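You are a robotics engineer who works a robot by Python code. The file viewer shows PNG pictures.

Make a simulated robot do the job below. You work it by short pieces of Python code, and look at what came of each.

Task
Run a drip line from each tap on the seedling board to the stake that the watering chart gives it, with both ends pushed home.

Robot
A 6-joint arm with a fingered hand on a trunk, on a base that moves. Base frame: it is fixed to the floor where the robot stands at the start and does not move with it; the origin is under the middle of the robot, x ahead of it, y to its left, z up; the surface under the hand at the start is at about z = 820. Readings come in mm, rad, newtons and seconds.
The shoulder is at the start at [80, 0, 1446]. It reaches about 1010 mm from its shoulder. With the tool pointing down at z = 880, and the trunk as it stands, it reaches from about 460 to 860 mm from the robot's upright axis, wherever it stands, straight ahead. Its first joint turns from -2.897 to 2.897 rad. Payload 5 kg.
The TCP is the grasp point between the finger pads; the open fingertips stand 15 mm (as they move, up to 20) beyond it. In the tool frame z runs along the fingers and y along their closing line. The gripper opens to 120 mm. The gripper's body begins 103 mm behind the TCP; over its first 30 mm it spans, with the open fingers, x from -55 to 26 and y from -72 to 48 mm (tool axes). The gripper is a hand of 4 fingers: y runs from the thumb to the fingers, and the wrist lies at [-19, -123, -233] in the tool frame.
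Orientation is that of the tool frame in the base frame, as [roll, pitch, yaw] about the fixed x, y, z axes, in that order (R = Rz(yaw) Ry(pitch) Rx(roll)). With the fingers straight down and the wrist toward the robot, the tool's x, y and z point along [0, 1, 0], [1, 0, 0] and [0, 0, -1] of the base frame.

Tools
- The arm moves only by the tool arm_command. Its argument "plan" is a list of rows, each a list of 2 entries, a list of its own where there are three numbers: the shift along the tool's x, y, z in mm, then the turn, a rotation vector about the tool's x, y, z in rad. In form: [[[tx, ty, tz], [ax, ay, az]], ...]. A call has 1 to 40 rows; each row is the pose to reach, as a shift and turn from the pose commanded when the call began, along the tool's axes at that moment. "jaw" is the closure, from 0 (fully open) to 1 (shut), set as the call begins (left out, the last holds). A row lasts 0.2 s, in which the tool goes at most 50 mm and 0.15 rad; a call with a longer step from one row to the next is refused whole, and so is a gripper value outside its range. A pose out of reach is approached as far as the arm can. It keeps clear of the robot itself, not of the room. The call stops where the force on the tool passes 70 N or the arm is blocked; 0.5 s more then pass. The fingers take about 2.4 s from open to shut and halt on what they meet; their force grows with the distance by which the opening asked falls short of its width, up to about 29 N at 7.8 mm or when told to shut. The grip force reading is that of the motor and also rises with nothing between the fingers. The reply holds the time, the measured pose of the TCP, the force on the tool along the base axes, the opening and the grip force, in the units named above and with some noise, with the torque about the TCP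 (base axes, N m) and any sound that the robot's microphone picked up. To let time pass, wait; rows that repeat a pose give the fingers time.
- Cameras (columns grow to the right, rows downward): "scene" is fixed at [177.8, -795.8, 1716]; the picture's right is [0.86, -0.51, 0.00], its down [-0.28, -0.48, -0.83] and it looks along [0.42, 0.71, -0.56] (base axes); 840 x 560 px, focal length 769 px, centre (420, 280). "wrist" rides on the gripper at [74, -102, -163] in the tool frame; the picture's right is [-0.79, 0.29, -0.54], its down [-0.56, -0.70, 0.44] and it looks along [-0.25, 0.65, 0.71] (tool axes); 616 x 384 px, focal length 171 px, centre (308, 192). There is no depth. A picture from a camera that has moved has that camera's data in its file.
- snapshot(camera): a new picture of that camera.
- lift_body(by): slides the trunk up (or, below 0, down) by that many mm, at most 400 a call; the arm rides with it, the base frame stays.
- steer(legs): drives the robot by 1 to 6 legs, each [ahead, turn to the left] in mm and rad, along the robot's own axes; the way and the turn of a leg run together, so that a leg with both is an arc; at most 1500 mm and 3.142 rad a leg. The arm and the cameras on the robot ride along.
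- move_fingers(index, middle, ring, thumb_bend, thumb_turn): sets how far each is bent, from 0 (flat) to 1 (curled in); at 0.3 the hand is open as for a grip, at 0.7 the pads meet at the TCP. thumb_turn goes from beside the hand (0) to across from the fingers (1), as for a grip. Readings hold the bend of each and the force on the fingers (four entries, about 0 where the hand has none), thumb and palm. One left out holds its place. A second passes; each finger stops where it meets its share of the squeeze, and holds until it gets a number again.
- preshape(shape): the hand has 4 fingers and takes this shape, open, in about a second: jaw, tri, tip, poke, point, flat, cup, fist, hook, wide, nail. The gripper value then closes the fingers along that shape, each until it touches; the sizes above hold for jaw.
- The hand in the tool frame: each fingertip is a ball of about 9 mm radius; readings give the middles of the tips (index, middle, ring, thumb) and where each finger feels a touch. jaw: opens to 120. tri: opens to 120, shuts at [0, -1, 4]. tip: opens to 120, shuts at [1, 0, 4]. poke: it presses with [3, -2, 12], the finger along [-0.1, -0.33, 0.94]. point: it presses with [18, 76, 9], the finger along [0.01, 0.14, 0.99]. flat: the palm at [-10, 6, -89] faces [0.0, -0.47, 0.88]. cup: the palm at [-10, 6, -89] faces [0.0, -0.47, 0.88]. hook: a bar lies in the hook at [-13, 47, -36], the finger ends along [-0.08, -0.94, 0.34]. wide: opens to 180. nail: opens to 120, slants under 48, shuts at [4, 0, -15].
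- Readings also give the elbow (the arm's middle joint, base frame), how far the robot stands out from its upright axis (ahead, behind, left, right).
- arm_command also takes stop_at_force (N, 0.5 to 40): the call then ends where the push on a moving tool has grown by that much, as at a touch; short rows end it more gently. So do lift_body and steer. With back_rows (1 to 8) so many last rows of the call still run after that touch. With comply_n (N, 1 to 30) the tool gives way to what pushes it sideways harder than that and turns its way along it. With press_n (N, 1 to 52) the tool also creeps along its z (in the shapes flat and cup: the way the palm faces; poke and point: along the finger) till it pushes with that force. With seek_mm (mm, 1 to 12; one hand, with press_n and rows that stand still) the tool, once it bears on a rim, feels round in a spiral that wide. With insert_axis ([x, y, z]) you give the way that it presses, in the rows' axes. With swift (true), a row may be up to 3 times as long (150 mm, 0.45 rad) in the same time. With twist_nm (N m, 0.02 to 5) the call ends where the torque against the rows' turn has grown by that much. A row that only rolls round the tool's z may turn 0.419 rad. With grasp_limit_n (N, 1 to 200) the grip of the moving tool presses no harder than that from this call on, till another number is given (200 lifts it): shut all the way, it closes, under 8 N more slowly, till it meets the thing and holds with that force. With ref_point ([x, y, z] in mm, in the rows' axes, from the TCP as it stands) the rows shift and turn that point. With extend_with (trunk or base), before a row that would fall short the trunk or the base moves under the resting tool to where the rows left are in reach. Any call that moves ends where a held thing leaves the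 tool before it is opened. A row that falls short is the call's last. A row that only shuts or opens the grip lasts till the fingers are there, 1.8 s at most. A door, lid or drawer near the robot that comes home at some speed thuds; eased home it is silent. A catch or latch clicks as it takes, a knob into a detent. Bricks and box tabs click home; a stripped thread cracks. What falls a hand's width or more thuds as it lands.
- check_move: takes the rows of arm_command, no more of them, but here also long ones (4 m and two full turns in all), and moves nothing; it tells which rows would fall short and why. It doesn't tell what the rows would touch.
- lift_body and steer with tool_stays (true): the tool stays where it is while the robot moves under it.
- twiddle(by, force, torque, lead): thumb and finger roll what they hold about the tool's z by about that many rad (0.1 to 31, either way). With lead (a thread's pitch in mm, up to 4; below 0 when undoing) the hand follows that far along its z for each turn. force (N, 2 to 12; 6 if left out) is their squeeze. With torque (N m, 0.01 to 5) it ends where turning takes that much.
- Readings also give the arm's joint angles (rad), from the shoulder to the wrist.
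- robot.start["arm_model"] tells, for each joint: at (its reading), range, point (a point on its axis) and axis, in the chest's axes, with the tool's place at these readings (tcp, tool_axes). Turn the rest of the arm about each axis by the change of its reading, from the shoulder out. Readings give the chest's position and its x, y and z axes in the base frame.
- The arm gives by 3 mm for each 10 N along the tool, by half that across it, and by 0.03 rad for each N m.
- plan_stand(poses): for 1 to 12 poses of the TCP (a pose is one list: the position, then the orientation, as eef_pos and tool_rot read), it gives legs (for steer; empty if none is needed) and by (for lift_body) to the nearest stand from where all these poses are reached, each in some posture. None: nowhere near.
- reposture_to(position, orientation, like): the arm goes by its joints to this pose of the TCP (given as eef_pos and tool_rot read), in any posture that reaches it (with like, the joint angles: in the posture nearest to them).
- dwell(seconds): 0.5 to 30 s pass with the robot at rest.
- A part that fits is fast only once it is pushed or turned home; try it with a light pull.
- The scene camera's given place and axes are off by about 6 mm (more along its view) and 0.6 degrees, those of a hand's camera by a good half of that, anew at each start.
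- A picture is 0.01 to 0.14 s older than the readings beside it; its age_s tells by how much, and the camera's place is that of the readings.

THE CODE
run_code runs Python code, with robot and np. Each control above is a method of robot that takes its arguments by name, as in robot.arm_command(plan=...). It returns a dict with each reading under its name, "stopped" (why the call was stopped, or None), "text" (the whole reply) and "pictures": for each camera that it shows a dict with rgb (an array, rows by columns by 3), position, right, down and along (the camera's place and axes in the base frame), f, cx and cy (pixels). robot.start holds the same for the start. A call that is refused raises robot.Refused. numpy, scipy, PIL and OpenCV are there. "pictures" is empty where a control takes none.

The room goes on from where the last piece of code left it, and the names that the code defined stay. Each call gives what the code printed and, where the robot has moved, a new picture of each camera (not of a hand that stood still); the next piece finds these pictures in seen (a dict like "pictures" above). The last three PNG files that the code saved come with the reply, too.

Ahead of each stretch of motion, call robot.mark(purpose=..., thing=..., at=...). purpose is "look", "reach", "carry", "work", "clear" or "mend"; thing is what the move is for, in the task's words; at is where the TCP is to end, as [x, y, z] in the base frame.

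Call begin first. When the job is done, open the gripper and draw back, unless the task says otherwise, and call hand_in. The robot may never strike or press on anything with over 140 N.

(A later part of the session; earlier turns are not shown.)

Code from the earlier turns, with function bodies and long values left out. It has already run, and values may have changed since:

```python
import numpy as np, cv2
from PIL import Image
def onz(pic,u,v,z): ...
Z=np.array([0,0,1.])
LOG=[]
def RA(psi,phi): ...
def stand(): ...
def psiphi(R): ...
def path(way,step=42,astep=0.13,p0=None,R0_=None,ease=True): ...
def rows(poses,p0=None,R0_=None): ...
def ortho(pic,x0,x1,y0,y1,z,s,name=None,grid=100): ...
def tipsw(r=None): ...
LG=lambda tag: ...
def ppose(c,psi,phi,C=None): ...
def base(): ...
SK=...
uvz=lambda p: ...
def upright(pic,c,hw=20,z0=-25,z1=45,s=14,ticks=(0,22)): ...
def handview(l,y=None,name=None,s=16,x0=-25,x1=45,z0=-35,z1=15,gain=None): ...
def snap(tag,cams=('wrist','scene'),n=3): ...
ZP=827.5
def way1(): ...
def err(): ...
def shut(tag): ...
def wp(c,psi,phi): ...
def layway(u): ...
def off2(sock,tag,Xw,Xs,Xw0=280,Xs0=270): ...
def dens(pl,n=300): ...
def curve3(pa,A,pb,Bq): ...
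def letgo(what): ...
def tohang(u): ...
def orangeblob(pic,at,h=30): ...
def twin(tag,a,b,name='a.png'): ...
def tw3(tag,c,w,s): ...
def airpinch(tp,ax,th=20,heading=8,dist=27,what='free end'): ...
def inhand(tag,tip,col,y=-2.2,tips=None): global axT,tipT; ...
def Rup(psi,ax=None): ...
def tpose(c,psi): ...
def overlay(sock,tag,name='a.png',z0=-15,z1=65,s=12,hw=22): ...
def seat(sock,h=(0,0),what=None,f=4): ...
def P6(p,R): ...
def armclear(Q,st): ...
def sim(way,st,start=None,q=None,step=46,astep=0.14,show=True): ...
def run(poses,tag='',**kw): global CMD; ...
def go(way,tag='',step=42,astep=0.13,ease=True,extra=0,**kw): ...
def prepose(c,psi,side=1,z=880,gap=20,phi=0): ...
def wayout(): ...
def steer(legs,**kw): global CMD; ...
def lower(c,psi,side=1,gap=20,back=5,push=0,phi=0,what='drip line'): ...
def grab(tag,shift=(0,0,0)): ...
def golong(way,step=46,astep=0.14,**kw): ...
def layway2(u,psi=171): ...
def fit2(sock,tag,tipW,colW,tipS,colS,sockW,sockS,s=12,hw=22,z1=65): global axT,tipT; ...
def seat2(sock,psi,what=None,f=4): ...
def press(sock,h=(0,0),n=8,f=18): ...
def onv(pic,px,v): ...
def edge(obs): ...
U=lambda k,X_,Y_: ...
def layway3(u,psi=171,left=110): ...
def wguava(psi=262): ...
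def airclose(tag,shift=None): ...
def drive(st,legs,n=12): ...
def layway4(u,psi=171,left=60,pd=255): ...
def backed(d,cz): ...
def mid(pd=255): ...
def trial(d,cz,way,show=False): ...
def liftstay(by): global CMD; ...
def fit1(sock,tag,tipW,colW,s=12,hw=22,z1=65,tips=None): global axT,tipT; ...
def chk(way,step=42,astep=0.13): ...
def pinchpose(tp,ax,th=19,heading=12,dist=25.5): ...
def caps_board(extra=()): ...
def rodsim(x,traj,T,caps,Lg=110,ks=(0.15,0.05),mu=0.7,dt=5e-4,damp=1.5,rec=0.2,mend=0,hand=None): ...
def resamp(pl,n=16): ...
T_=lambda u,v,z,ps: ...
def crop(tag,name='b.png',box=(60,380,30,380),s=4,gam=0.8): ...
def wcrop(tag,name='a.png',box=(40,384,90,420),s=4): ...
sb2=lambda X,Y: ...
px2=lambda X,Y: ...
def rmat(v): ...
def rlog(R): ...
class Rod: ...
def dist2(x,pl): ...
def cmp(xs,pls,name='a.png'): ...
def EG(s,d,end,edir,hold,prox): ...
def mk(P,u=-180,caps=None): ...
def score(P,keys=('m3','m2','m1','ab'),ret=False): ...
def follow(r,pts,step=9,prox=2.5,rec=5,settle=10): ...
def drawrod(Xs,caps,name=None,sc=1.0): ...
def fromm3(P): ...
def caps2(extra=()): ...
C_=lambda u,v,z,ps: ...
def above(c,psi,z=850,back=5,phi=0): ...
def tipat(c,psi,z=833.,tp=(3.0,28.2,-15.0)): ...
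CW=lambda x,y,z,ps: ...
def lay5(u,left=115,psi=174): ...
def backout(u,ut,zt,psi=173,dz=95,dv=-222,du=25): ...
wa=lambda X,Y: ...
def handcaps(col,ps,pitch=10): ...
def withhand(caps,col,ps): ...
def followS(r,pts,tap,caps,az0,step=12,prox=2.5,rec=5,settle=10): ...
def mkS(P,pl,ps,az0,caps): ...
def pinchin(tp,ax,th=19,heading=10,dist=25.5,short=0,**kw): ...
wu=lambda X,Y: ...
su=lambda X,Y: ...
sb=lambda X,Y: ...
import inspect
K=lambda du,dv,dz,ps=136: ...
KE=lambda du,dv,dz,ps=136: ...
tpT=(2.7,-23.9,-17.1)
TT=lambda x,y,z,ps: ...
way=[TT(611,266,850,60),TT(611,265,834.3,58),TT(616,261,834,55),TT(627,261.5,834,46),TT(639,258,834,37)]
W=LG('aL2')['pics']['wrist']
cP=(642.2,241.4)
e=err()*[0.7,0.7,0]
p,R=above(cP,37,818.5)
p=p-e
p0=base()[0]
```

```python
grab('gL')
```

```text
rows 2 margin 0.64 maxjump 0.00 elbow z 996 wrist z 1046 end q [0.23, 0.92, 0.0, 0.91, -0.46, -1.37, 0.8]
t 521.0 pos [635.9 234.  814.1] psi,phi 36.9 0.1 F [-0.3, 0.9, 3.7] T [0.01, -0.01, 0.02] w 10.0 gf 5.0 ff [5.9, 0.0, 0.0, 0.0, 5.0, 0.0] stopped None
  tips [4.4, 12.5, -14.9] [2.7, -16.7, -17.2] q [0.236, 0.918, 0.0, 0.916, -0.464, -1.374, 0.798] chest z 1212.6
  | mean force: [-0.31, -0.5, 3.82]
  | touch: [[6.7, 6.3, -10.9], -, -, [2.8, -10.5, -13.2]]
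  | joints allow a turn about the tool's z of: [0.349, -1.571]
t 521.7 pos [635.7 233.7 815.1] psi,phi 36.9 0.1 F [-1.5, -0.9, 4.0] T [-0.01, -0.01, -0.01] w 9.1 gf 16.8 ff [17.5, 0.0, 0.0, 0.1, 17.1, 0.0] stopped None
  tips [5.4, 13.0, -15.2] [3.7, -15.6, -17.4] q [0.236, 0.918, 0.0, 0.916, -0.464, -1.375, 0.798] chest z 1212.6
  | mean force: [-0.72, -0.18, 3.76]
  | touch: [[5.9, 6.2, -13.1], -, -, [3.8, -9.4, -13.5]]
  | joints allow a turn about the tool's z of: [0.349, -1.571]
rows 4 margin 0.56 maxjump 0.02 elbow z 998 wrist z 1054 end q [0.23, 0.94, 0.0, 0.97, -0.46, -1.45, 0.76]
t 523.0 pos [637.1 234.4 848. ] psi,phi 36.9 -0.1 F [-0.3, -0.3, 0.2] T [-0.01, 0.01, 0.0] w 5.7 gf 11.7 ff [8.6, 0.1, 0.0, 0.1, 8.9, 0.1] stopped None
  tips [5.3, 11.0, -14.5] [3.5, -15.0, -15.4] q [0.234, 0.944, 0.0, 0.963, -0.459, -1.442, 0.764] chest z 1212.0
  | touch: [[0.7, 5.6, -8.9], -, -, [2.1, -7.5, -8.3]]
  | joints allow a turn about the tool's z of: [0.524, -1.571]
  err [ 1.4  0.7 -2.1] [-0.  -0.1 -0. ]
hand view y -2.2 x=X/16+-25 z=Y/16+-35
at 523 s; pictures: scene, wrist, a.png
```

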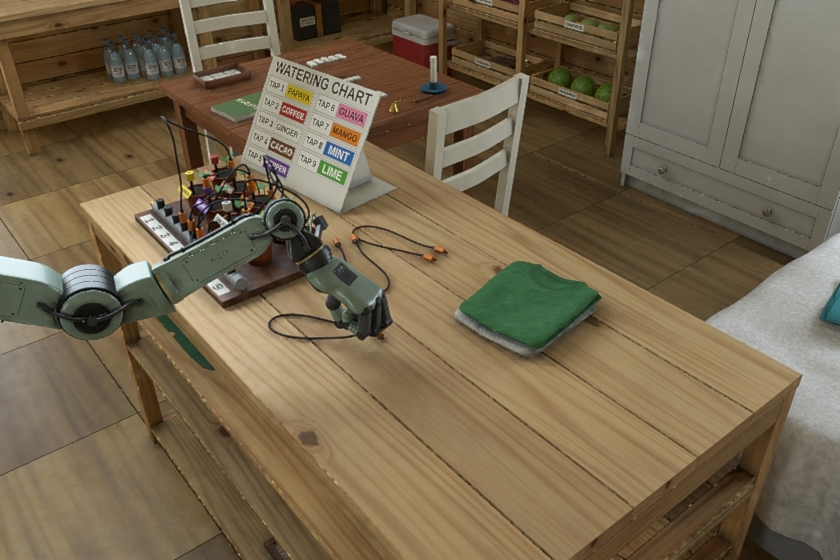

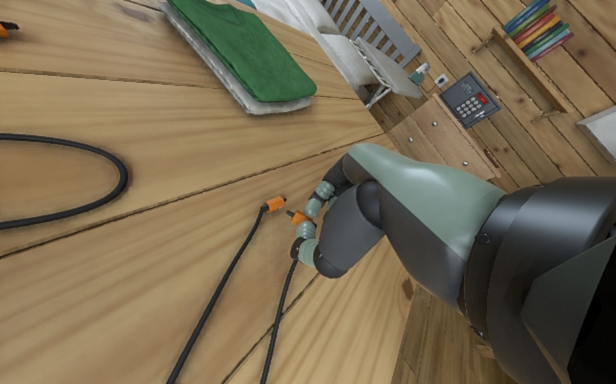

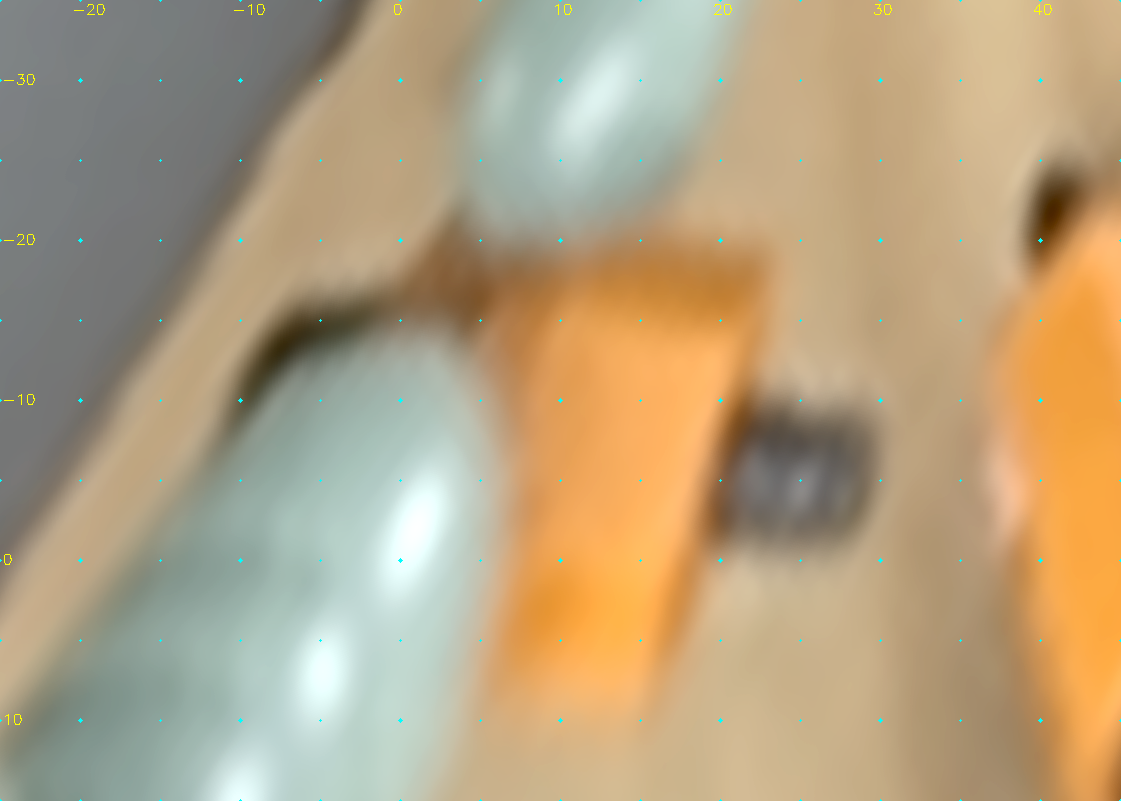

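```python
print(LOG[-1].keys())
for i,l in enumerate(LOG[-62:]):
    try:
        ps,ph=psiphi(l['R']);print(i-62,l['tag'],l.get('t'),np.round(l['pos']),np.round(uvz(l['pos'])),round(ps),round(ph),list(l['pics'].keys()),np.round(l['tips'][[0,3]],1).tolist())
    except Exception as ex: print(i,ex)
```

```text
dict_keys(['tag', 'pics', 'pos', 'R', 'tips'])
-62 hg6 None [229. 716. 836.] [-203. -241.  836.] 188 -64 ['wrist', 'scene'] [[4.5, 22.4, -14.9], [1.9, -24.2, -16.8]]
-61 hg6b None [328. 803. 677.] [-274. -131.  677.] 200 -69 ['wrist'] [[4.5, 22.4, -14.9], [1.9, -24.2, -16.8]]
-60 hg6c None [328. 802. 677.] [-274. -131.  677.] 200 -69 ['wrist'] [[4.5, 10.0, -15.8], [2.0, -16.7, -16.7]]
-59 rg None [ 668.  505. 1034.] [  68.  164. 1034.] 260 -70 ['wrist', 'scene'] [[4.7, 10.2, -14.7], [1.2, -15.7, -17.6]]
-58 rg2 None [ 668.  505. 1034.] [  68.  164. 1034.] 260 -70 ['wrist', 'scene'] [[4.7, 10.2, -14.7], [1.2, -15.7, -17.6]]
-57 abguava None [650. 577. 979.] [ -6. 156. 979.] 262 -64 ['wrist', 'scene'] [[4.7, 10.2, -14.7], [1.2, -15.7, -17.6]]
-56 inguava None [649. 578. 965.] [ -7. 155. 965.] 262 -64 ['wrist'] [[4.7, 10.2, -14.7], [1.2, -15.7, -17.6]]
-55 inguava2 None [648. 576. 957.] [ -6. 154. 957.] 262 -65 ['wrist', 'scene'] [[4.7, 10.2, -14.7], [-1.3, -14.6, -16.8]]
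-54 outg None [652. 461. 989.] [109. 143. 989.] 262 -64 ['wrist', 'scene'] [[4.8, 22.5, -16.0], [3.1, -22.7, -16.1]]
-53 S1 None [727. 369. 982.] [210. 204. 982.] 184 -58 ['wrist', 'scene'] [[0.2, 47.9, 5.0], [0.1, -49.4, 4.1]]
-52 pre5 None [594.  24. 882.] [534.  24. 882.] 56 0 ['wrist', 'scene'] [[0.2, 47.9, 5.0], [0.1, -49.4, 4.1]]
-51 dn5 None [615.  -0. 814.] [561.  42. 814.] 55 0 ['wrist'] [[4.5, 23.8, -15.3], [3.1, -24.4, -15.9]]
-50 pre5 None [615.  -0. 814.] [561.  42. 814.] 55 0 ['wrist', 'scene'] [[4.5, 23.8, -15.3], [3.1, -24.4, -15.9]]
-49 lf5 None [615.  -2. 848.] [562.  41. 848.] 55 0 ['wrist'] [[5.3, 12.2, -14.5], [1.4, -13.9, -17.7]]
-48 c5a None [ 292.  752. 1245.] [-229. -174. 1245.] 255 -93 ['wrist', 'scene'] [[4.8, 11.5, -16.1], [3.7, -14.7, -16.9]]
-47 t5a None [483. 728. 925.] [-179.   12.  925.] 174 -93 ['wrist', 'scene'] [[4.8, 11.5, -16.1], [3.7, -14.7, -16.9]]
-46 t5b None [487. 726. 909.] [-177.   16.  909.] 174 -89 ['wrist', 'scene'] [[4.8, 11.5, -16.1], [3.7, -14.7, -16.9]]
-45 t5c None [483. 728. 903.] [-179.   12.  903.] 174 -90 ['wrist', 'scene'] [[4.8, 11.5, -16.1], [2.6, -15.1, -16.5]]
-44 hg5 None [280. 704. 887.] [-184. -192.  887.] 179 -80 ['wrist', 'scene'] [[3.0, 28.2, -15.0], [2.6, -28.1, -17.0]]
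-43 hg5b None [287. 818. 694.] [-296. -170.  694.] 189 -71 ['wrist', 'scene'] [[3.0, 28.2, -15.0], [2.6, -28.1, -17.0]]
-42 hg5c None [315. 825. 684.] [-298. -141.  684.] 190 -71 ['wrist'] [[3.0, 28.2, -15.0], [2.6, -28.1, -17.0]]
-41 hg5d None [315. 825. 684.] [-298. -141.  684.] 190 -71 ['wrist'] [[4.5, 9.6, -14.9], [2.7, -16.0, -16.0]]
-40 abpep None [544. 786. 977.] [-228.   81.  977.] 171 -65 ['wrist', 'scene'] [[5.9, 10.1, -14.0], [2.7, -16.0, -16.0]]
-39 abpep2 None [544. 786. 977.] [-228.   81.  977.] 171 -65 ['wrist', 'scene'] [[5.9, 10.1, -14.0], [2.7, -16.0, -16.0]]
-38 m1 None [ 440.  767. 1050.] [-223.  -26. 1050.] 175 -65 ['wrist', 'scene'] [[5.9, 10.1, -14.0], [2.7, -16.0, -16.0]]
-37 m2 None [429. 403. 995.] [135. -87. 995.] 200 -65 ['wrist', 'scene'] [[5.9, 10.1, -14.0], [2.7, -16.0, -16.0]]
-36 m3 None [ 410.  589. 1041.] [ -51.  -80. 1041.] 178 -65 ['wrist', 'scene'] [[5.9, 10.1, -14.0], [2.1, -14.9, -17.6]]
-35 m4 None [ 654.  831. 1094.] [-257.  196. 1094.] 171 -65 ['wrist', 'scene'] [[5.5, 9.7, -13.4], [1.8, -14.9, -15.2]]
-34 abpep3 None [543. 785. 983.] [-227.   79.  983.] 171 -81 ['wrist', 'scene'] [[5.5, 9.7, -13.4], [3.8, -15.7, -15.8]]
-33 inpep None [544. 784. 967.] [-226.   80.  967.] 171 -78 ['wrist', 'scene'] [[5.5, 9.7, -13.4], [1.4, -14.7, -16.2]]
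-32 inpep2 None [541. 784. 958.] [-227.   78.  958.] 171 -79 ['wrist', 'scene'] [[5.5, 9.7, -13.4], [0.6, -15.0, -16.0]]
-31 S2 None [541. 784. 958.] [-227.   78.  958.] 171 -79 ['scene'] [[5.5, 9.7, -13.4], [0.6, -15.0, -16.0]]
-30 S2 None [541. 784. 958.] [-227.   78.  958.] 171 -79 ['wrist', 'scene'] [[5.5, 9.7, -13.4], [0.6, -15.0, -16.0]]
-29 pre4 None [521. 237. 851.] [313. -19. 851.] 120 0 ['wrist', 'scene'] [[3.6, 23.2, -15.6], [2.6, -24.3, -17.0]]
-28 push4a None [524. 235. 818.] [316. -16. 818.] 174 0 ['wrist', 'scene'] [[2.6, 27.4, -13.9], [2.6, -28.1, -15.6]]
-27 push4b None [508. 218. 820.] [330. -34. 820.] 174 0 ['wrist', 'scene'] [[2.6, 27.4, -13.9], [2.6, -28.1, -15.6]]
-26 dn4 None [522. 231. 815.] [318. -18. 815.] 174 0 ['wrist'] [[4.0, 22.0, -15.4], [3.1, -23.3, -15.6]]
-25 lf4 None [522. 232. 846.] [317. -19. 846.] 174 0 ['wrist'] [[7.5, 10.3, -13.5], [2.6, -15.5, -17.2]]
-24 up4 None [ 541.  394. 1296.] [ 160.   23. 1296.] 222 -87 ['wrist', 'scene'] [[5.4, 10.7, -14.6], [4.0, -15.5, -17.0]]
-23 up4b None [ 541.  393. 1296.] [ 161.   23. 1296.] 222 -87 ['wrist', 'scene'] [[5.4, 10.7, -14.6], [4.0, -15.5, -17.0]]
-22 up4b None [ 541.  393. 1296.] [ 161.   23. 1296.] 222 -87 ['wrist', 'scene'] [[5.4, 10.7, -14.6], [4.0, -15.5, -17.0]]
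-21 up4b None [ 541.  393. 1296.] [ 161.   23. 1296.] 222 -87 ['wrist', 'scene'] [[5.4, 10.7, -14.6], [4.0, -15.5, -17.0]]
-20 t4a None [474. 774. 921.] [-226.    9.  921.] 174 -88 ['wrist', 'scene'] [[6.1, 10.8, -14.7], [4.1, -15.0, -15.7]]
-19 t4b None [472. 772. 905.] [-224.    8.  905.] 173 -84 ['wrist', 'scene'] [[4.7, 10.4, -15.1], [2.6, -15.1, -14.3]]
-18 t4c None [472. 773. 898.] [-225.    7.  898.] 173 -85 ['wrist', 'scene'] [[4.7, 10.4, -15.1], [1.0, -14.5, -15.7]]
-17 hg4 None [244. 731. 673.] [-215. -224.  673.] 188 -70 ['wrist', 'scene'] [[4.1, 27.0, -15.0], [3.0, -28.9, -16.0]]
-16 hg4b None [315. 811. 568.] [-284. -142.  568.] 188 -70 ['wrist', 'scene'] [[4.1, 27.0, -15.0], [3.0, -28.9, -16.0]]
-15 hg4c None [342. 818. 559.] [-287. -115.  559.] 188 -71 ['wrist'] [[4.1, 27.0, -15.0], [3.0, -28.9, -16.0]]
-14 hg4d None [342. 818. 559.] [-287. -115.  559.] 188 -71 ['wrist'] [[5.4, 9.8, -14.7], [2.9, -15.8, -16.5]]
-13 abcac None [625. 835. 982.] [-265.  168.  982.] 136 -81 ['wrist', 'scene'] [[4.6, 9.5, -14.3], [4.0, -16.7, -16.8]]
-12 abcac2 None [625. 835. 982.] [-265.  168.  982.] 136 -81 ['wrist', 'scene'] [[4.6, 9.5, -14.3], [4.0, -16.7, -16.8]]
-11 nud0 None [617. 846. 976.] [-278.  161.  976.] 136 -81 ['wrist', 'scene'] [[4.6, 9.5, -14.3], [4.0, -16.7, -16.8]]
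-10 nud1 None [623. 820. 973.] [-251.  164.  973.] 136 -80 ['wrist', 'scene'] [[4.6, 9.5, -14.3], [4.0, -16.7, -16.8]]
-9 nud2 None [619. 837. 979.] [-268.  162.  979.] 136 -81 ['wrist', 'scene'] [[4.6, 9.5, -14.3], [3.1, -15.0, -15.9]]
-8 incac None [618. 838. 971.] [-269.  161.  971.] 136 -81 ['wrist', 'scene'] [[4.6, 9.5, -14.3], [3.1, -16.8, -16.4]]
-7 pcac None [620. 839. 961.] [-270.  163.  961.] 136 -81 ['wrist', 'scene'] [[5.2, 9.8, -13.7], [0.4, -16.0, -16.1]]
-6 tb None [620. 839. 961.] [-270.  163.  961.] 136 -81 ['scene'] [[5.2, 9.8, -13.7], [0.4, -16.0, -16.1]]
-5 r4 None [ 493.  895. 1039.] [-343.   45. 1039.] 136 -81 ['wrist', 'scene'] [[4.2, 23.1, -14.8], [2.7, -23.9, -17.1]]
-4 aL None [626. 237. 866.] [327.  85. 866.] 66 0 ['wrist'] [[4.2, 23.1, -14.8], [2.7, -23.9, -17.1]]
-3 aL2 None [652. 237. 818.] [330. 111. 818.] 37 0 ['wrist'] [[4.2, 23.1, -14.8], [2.7, -23.9, -17.1]]
-2 aL3 None [637. 234. 814.] [332.  96. 814.] 37 0 ['wrist'] [[4.3, 21.7, -14.3], [2.7, -23.9, -17.1]]
-1 gL None [637. 234. 847.] [332.  96. 847.] 37 0 ['wrist'] [[5.3, 11.0, -14.5], [3.5, -15.0, -15.4]]
at 523 s; pictures: none, as the robot has not moved
```

```python
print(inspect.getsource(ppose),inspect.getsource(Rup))
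tipT=np.array([29.3,-2.2,-5.5]);axT=np.array([1,-0.03,0.06]);axT/=np.linalg.norm(axT)
way=[wp([622,250,915],58,-2),wp([590,285,985],110,-16),wp([558,325,1070],160,-42),wp([540,360,1185],196,-68),CW(535,385,1310,222)]
t=sim(way,stand());print(np.round(t['Q'][::2],2));chk(way)
```

```text
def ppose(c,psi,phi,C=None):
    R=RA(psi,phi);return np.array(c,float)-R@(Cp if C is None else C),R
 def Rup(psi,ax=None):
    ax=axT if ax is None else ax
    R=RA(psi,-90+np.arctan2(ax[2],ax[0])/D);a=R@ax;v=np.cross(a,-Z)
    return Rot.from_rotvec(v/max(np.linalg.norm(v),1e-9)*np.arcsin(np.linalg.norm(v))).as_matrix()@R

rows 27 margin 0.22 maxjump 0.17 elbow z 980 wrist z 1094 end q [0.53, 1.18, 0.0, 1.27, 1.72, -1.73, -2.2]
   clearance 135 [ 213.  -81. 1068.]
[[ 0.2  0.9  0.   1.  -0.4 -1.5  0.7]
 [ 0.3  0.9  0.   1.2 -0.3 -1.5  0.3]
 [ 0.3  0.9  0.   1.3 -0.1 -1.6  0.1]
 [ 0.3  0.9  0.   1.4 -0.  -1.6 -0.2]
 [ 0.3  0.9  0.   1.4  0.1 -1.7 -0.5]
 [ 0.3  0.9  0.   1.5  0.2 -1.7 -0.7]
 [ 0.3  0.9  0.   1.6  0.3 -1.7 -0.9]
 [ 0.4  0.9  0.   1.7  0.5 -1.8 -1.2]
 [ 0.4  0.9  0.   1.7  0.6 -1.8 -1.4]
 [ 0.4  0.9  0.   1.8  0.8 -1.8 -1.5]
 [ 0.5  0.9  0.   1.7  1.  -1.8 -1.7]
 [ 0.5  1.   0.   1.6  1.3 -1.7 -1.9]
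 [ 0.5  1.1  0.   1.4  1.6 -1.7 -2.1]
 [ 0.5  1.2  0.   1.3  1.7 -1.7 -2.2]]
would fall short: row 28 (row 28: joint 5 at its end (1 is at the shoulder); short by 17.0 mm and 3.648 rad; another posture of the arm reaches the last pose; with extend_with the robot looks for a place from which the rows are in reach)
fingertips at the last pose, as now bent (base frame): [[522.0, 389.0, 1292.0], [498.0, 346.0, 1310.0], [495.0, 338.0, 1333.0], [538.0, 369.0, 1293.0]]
at 523 s; pictures: scene, wrist
```

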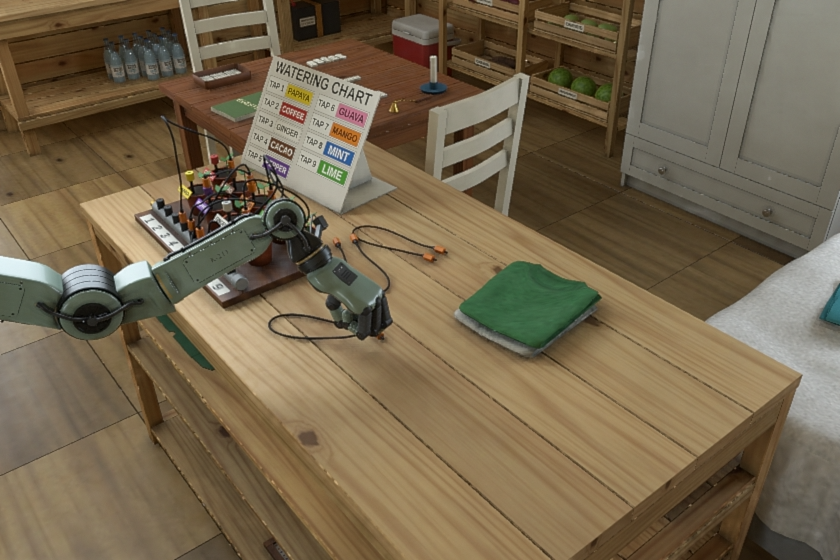

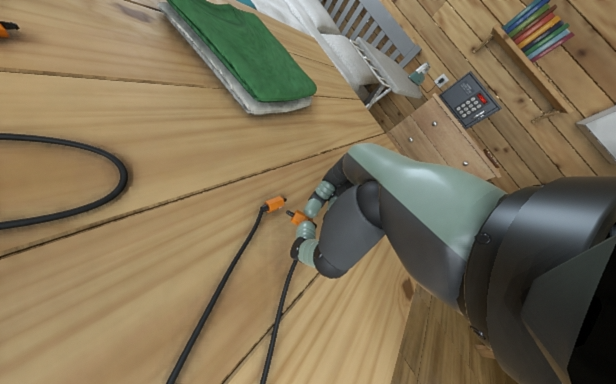

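```python
_rows0=rows
def rows(poses,p0,Rb):
    out=_rows0(poses,p0,Rb);prev=np.zeros(3);res=[]
    for sh,rv in out:
        rv=np.array(rv,float);n=np.linalg.norm(rv)
        if n>1e-6:
            alt=rv*(n-2*np.pi)/n
            if np.linalg.norm(alt-prev)<np.linalg.norm(rv-prev): rv=alt
        prev=rv;res.append([list(sh),[float(x) for x in rv]])
    return res
chk(way)
p0,Rb=base();rr=np.array([r[1] for r in rows(path(way,42,0.13,p0,Rb),p0,Rb)]);print(np.round(np.linalg.norm(np.diff(rr,axis=0),axis=1),3).tolist())
```

```text
every row is in reach
fingertips at the last pose, as now bent (base frame): [[522.0, 389.0, 1292.0], [498.0, 346.0, 1310.0], [495.0, 338.0, 1333.0], [538.0, 369.0, 1293.0]]
[0.129, 0.129, 0.129, 0.129, 0.13, 0.13, 0.13, 0.13, 0.13, 0.13, 0.131, 0.131, 0.131, 0.132, 0.133, 0.133, 0.134, 0.137, 0.141, 0.145, 0.149, 0.152, 0.155, 0.16, 0.168, 0.175, 0.182, 0.084]
at 523 s; pictures: scene, wrist
```

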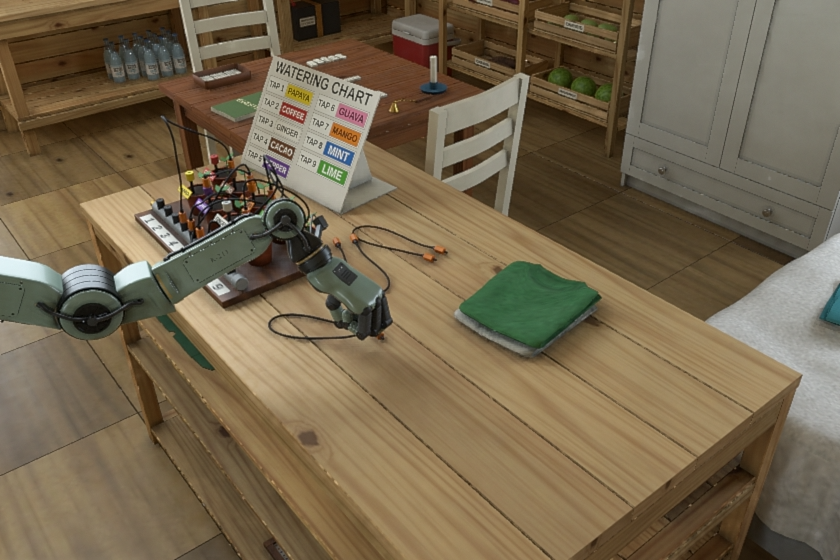

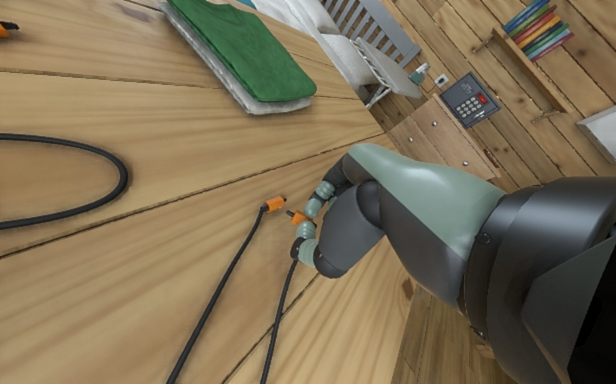

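```python
robot.mark(purpose='carry',thing='drip line for tap 3',at=[float(v) for v in way[-1][0]])
try: go(way,jaw=1,grasp_limit_n=200)
except robot.Refused as ex:
    print('refused',ex);go(way,astep=0.102,jaw=1,grasp_limit_n=200)
snap('up3');crop('up3','a.png',box=(0,380,130,450),s=3);wcrop('up3','b.png',box=(60,384,0,420),s=3)
```

```text
rows 29 margin 0.22 maxjump 0.16 elbow z 980 wrist z 1095 end q [0.53, 1.18, 0.0, 1.27, 1.72, -1.73, -2.2]
t 529.5 pos [ 539.9  390.6 1295.3] psi,phi 221.9 -86.3 F [-0.4, -0.6, -0.5] T [0.03, 0.03, 0.01] w 3.6 gf 29.4 ff [26.8, 0.0, 0.0, 0.0, 27.2, 0.1] stopped None
  tips [5.8, 11.3, -14.1] [4.2, -15.0, -15.9] q [0.531, 1.175, 0.0, 1.271, 1.721, -1.733, -2.192] chest z 1212.0
  | touch: [[3.1, 5.3, -7.9], -, -, [2.8, -8.2, -8.8]]
  | joints allow a turn about the tool's z of: [3.84, -0.698]
  err [ 0.4 -0.2 -2.7] [0.1 0.2 0.3]
at 531 s; pictures: scene, wrist, a.png, b.png
```

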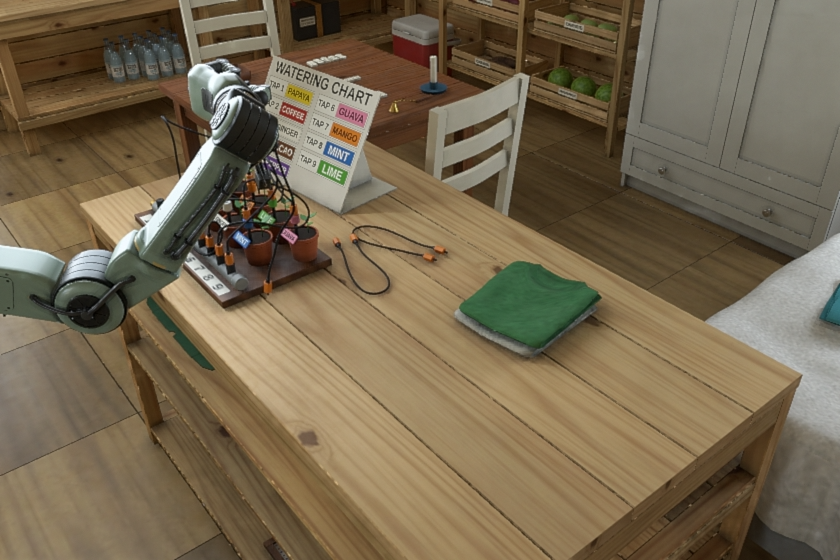

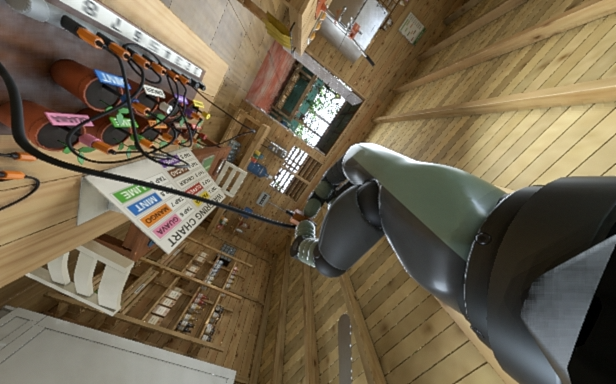

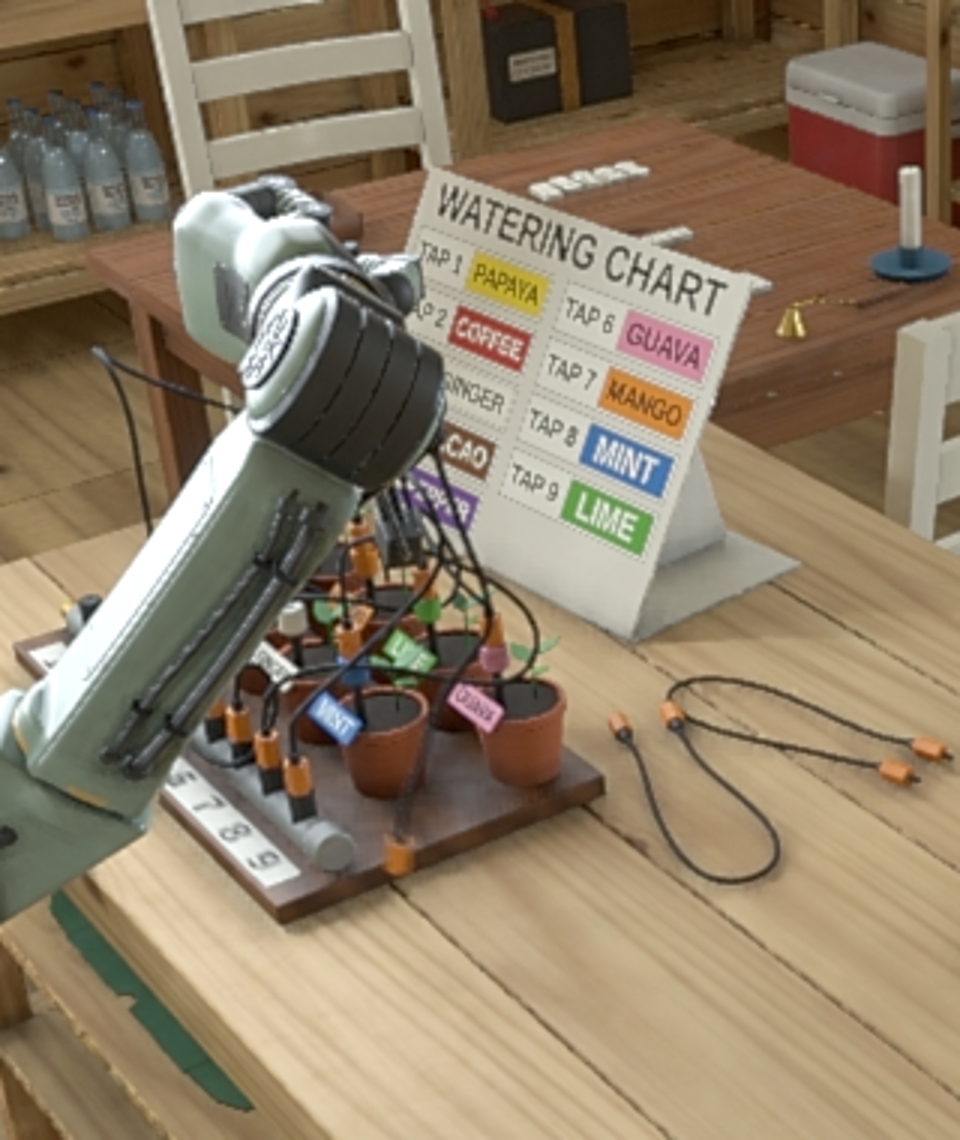

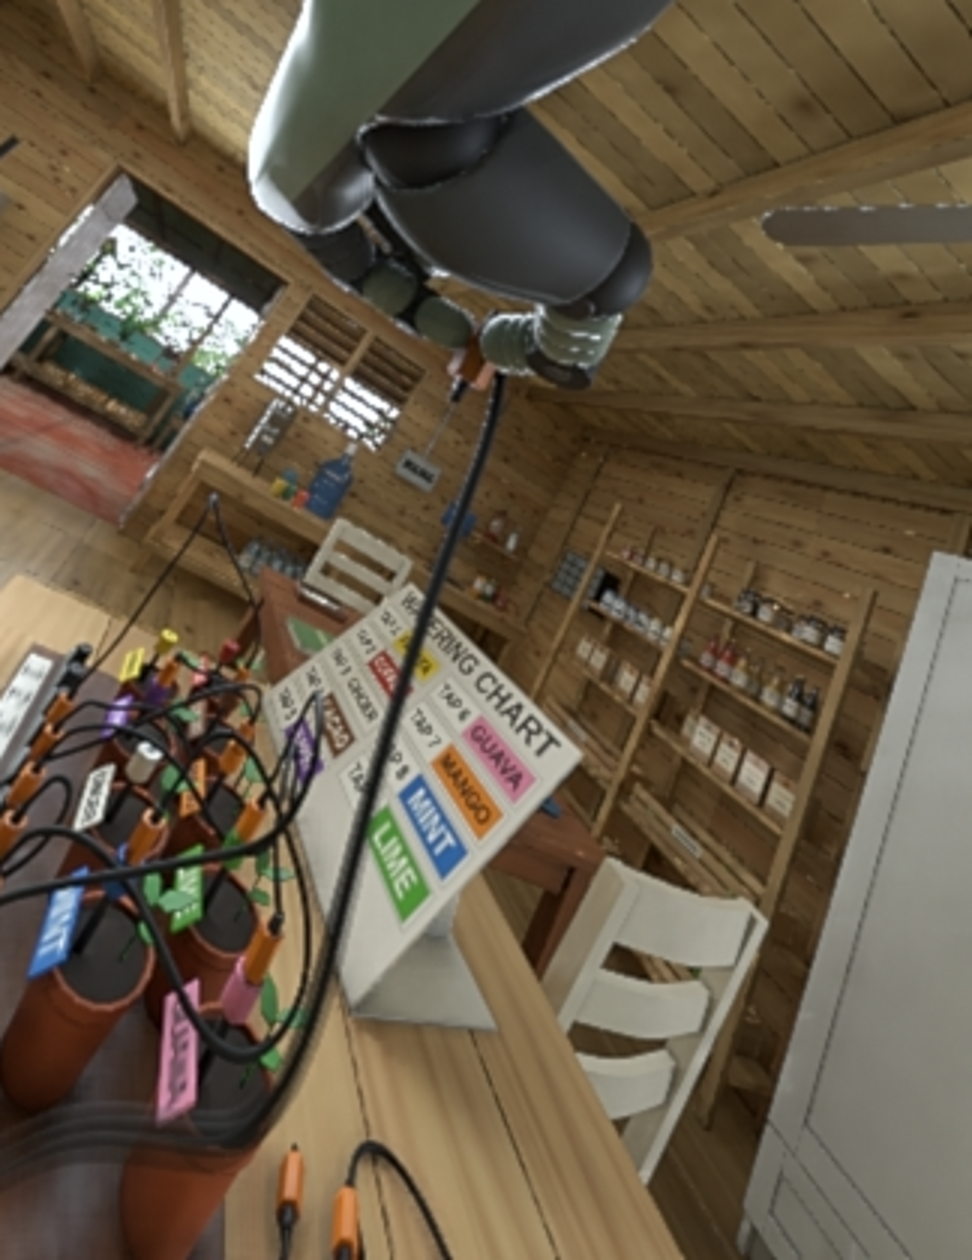

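```python
S=LG('aL3')['pics'].get('scene') or LG('tb')['pics']['scene'] if False else [l for l in LOG if l['tag']=='tb'][-1]['pics']['scene']
print(uvz(onz(S,80,203,819.5)) if True else '')
for px in [(103,270),(120,330),(140,395),(150,425),(113,285),(128,345)]:
    print(px,np.round(uvz(onv(S,px,-121))))
im=S['rgb'].astype(np.uint8)[170:470,60:300];Image.fromarray(im).resize((960,1200),Image.BICUBIC).save('a.png')
way=lay5(-270,left=160);t=sim(way,stand());chk(way)
```

```text
[-591.  -125.1  819.5]
(103, 270) [-570. -121.  628.]
(120, 330) [-574. -121.  428.]
(140, 395) [-558. -121.  198.]
(150, 425) [-540. -121.   91.]
(113, 285) [-506. -121.  614.]
(128, 345) [-529. -121.  402.]
rows 27 margin 0.19 maxjump 0.25 elbow z 833 wrist z 954 end q [-0.61, 0.31, 0.0, 1.73, -0.38, -0.53, -1.17]
   clearance 125 [-205. -247.  954.]
every row is in reach
fingertips at the last pose, as now bent (base frame): [[452.0, 830.0, 917.0], [397.0, 822.0, 937.0], [390.0, 819.0, 959.0], [447.0, 804.0, 918.0]]
at 533 s; pictures: scene, wrist, a.png
```

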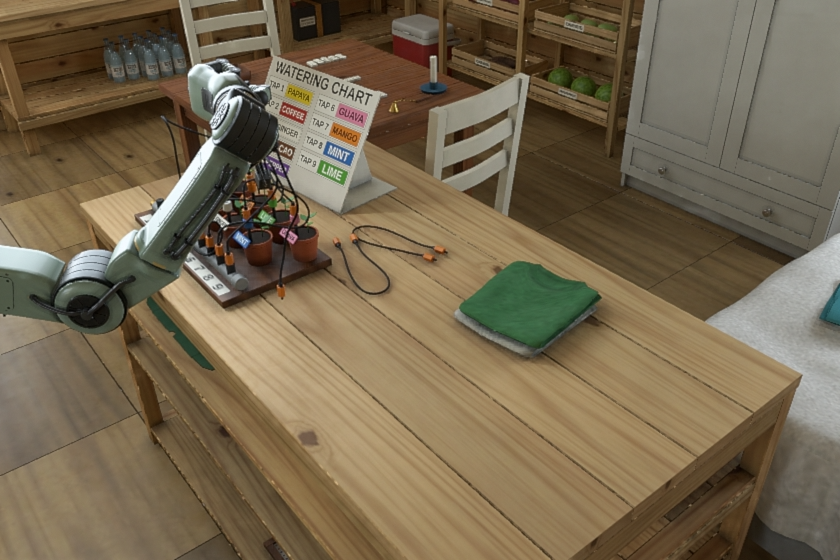

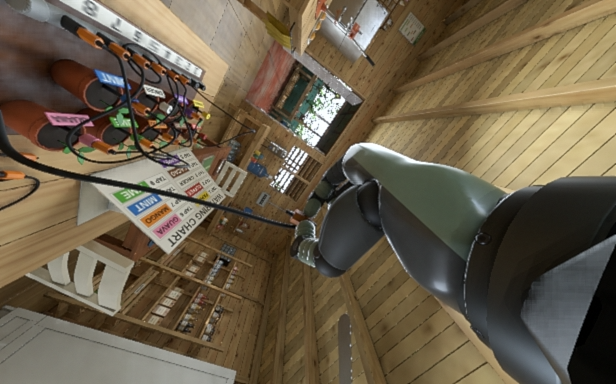

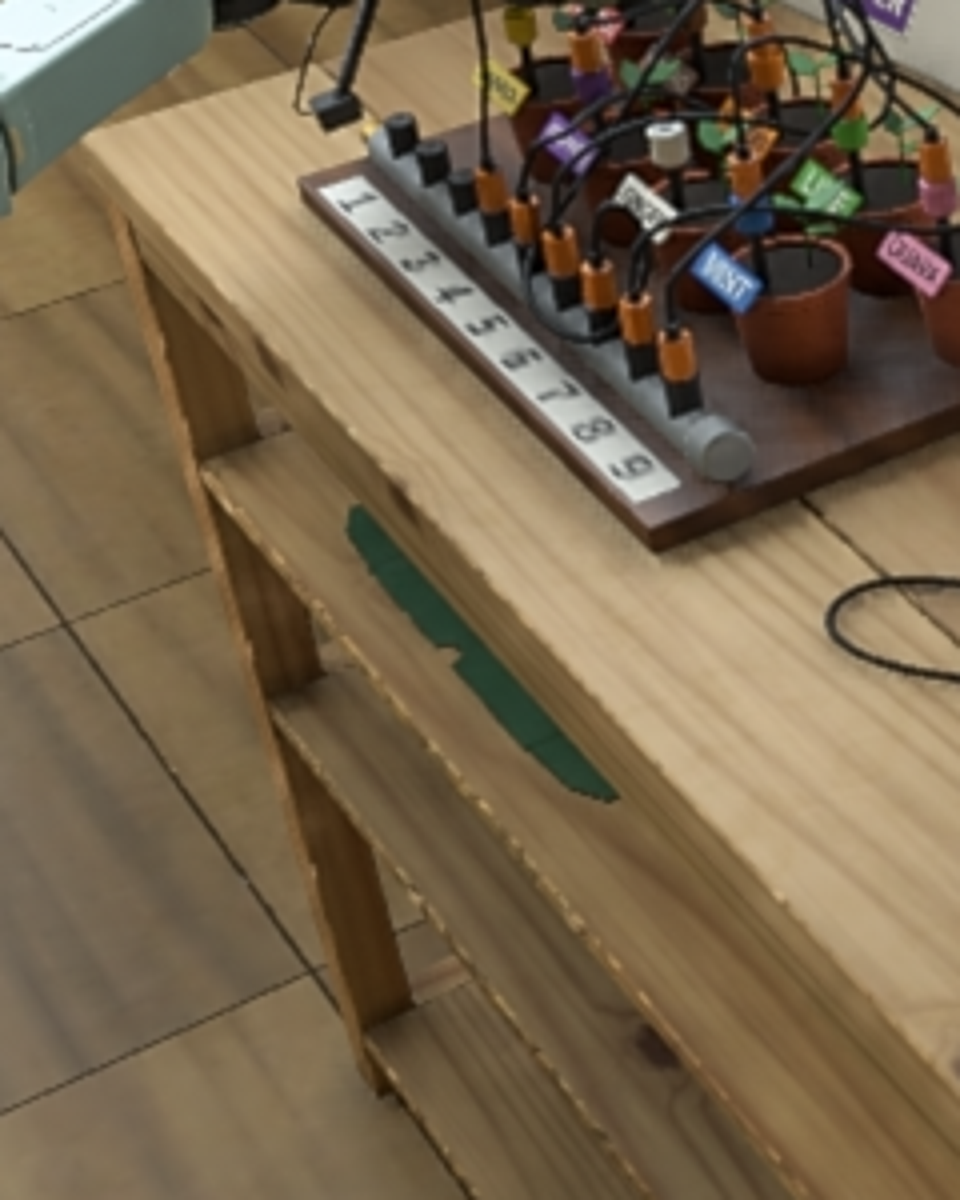

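```python
robot.mark(purpose='carry',thing='drip line to tap 3',at=[float(v) for v in way[-1][0]])
go(way,jaw=1,grasp_limit_n=200)
snap('t3a');overlay('tap3','t3a');crop('t3a','b.png',box=(100,380,40,340),s=3)
```

```text
rows 29 margin 0.18 maxjump 0.23 elbow z 833 wrist z 954 end q [-0.61, 0.31, 0.0, 1.73, -0.38, -0.53, -1.17]
t 539.3 pos [464.5 815.3 921.9] psi,phi 174.0 -86.2 F [0.3, 1.2, 0.5] T [-0.02, 0.0, -0.01] w 3.6 gf 29.2 ff [26.9, 0.1, 0.0, 0.0, 27.1, 0.1] stopped None
  tips [5.8, 11.3, -14.1] [3.7, -13.3, -16.1] q [-0.606, 0.302, 0.0, 1.735, -0.372, -0.531, -1.178] chest z 1212.0
  | touch: [[2.7, 4.5, -8.0], -, -, [3.5, -7.9, -8.5]]
  | joints allow a turn about the tool's z of: [0.175, -3.142]
  err [-1.4 -1.8 -1.9] [ 0.   0.3 -0.1]
at 540 s; pictures: scene, wrist, a.png, b.png
```

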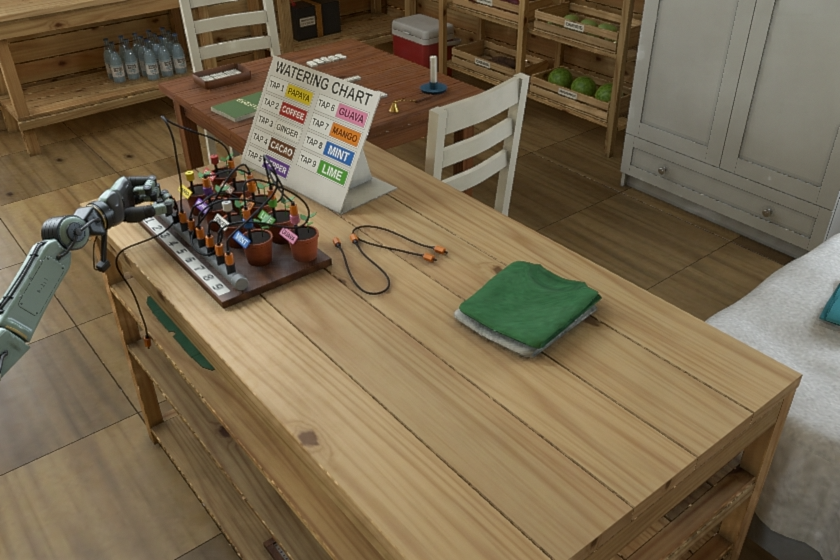

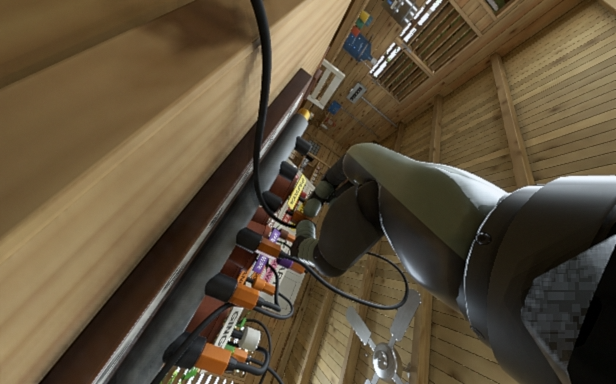

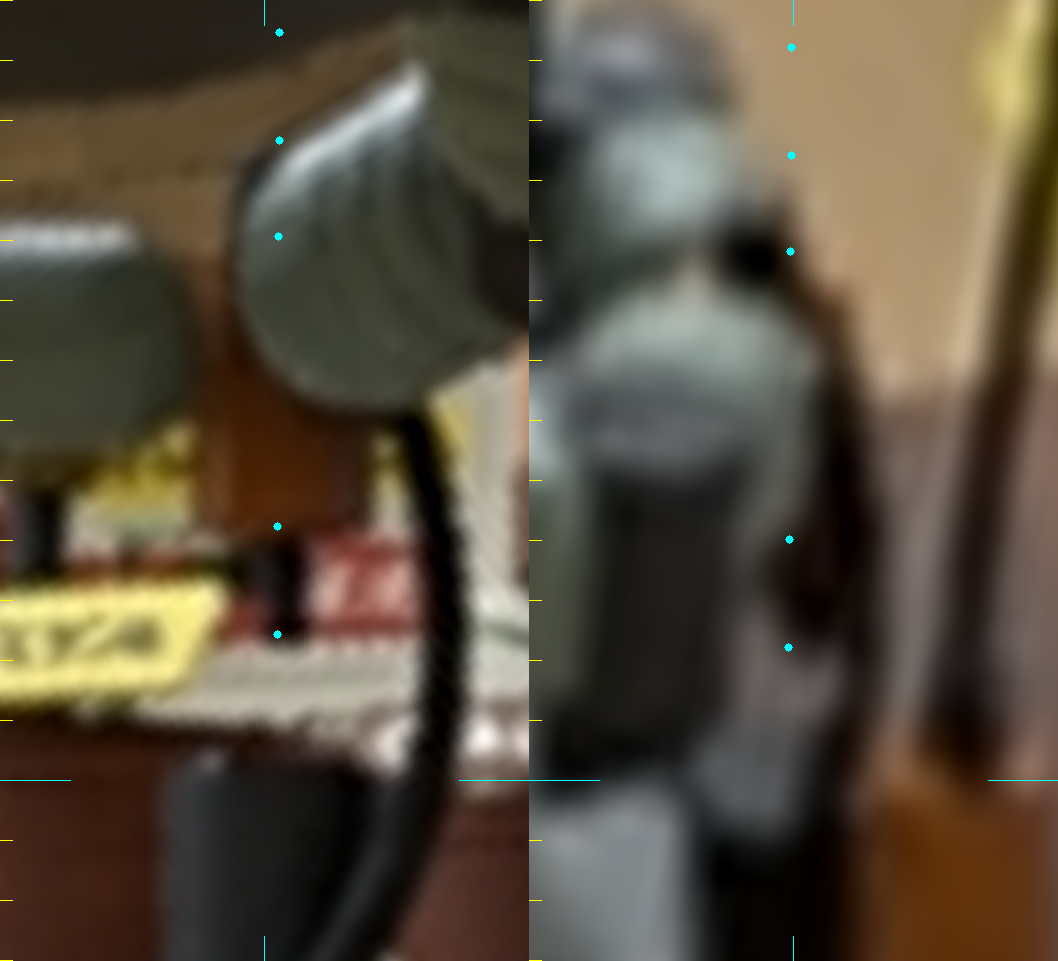

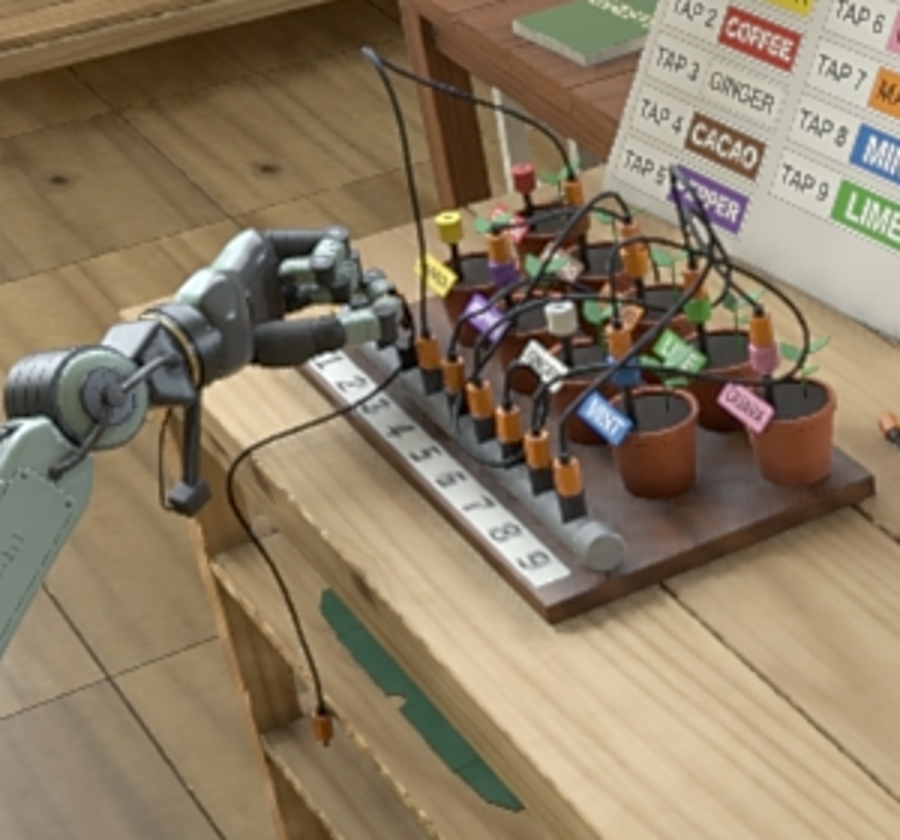

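```python
fit1('tap3','t3a',(283,642),(282,245))
overlay('tap3','t3a')
l=LG('t3a');ims=[]
for tg,sk in(('t4a','tap4'),('t3a','tap3')):
    S=LG(tg)['pics']['scene'];im=upright(S,SK[sk],hw=22,z0=-25,z1=55,s=12,ticks=(0,));ims.append((255*(im/160.).clip(0,1)**0.55).astype(np.uint8))
Image.fromarray(np.hstack(ims)).save('b.png')
for tg,sk in(('t4a','tap4'),('t4b','tap4'),('t4c','tap4'),('t5c','tap5'),('t3a','tap3')):
    l=LG(tg);print(tg,l['R'].T@(SK[sk]-l['pos']),psiphi(l['R']))
```

```text
tip off [-2.5 -3.  10.8] lean 5.6 tipT [30.4 -3.8 -7.1] pitch -0.9 side -4.8
t4a [40.6 -3.7 -7.2] (np.float64(174.18296398324463), np.float64(-87.74103396621273))
t4b [25.2 -1.9 -4.9] (np.float64(173.0357647507887), np.float64(-83.77805586038322))
t4c [17.2 -2.3 -5.4] (np.float64(173.1701646468523), np.float64(-84.53551369853056))
t5c [ 21.7  -2.9 -12. ] (np.float64(174.1681984760542), np.float64(-89.90378324004395))
t3a [41.1 -0.9 -4.2] (np.float64(173.93812912742465), np.float64(-86.24939142930744))
at 540 s; pictures: a.png, b.png
```

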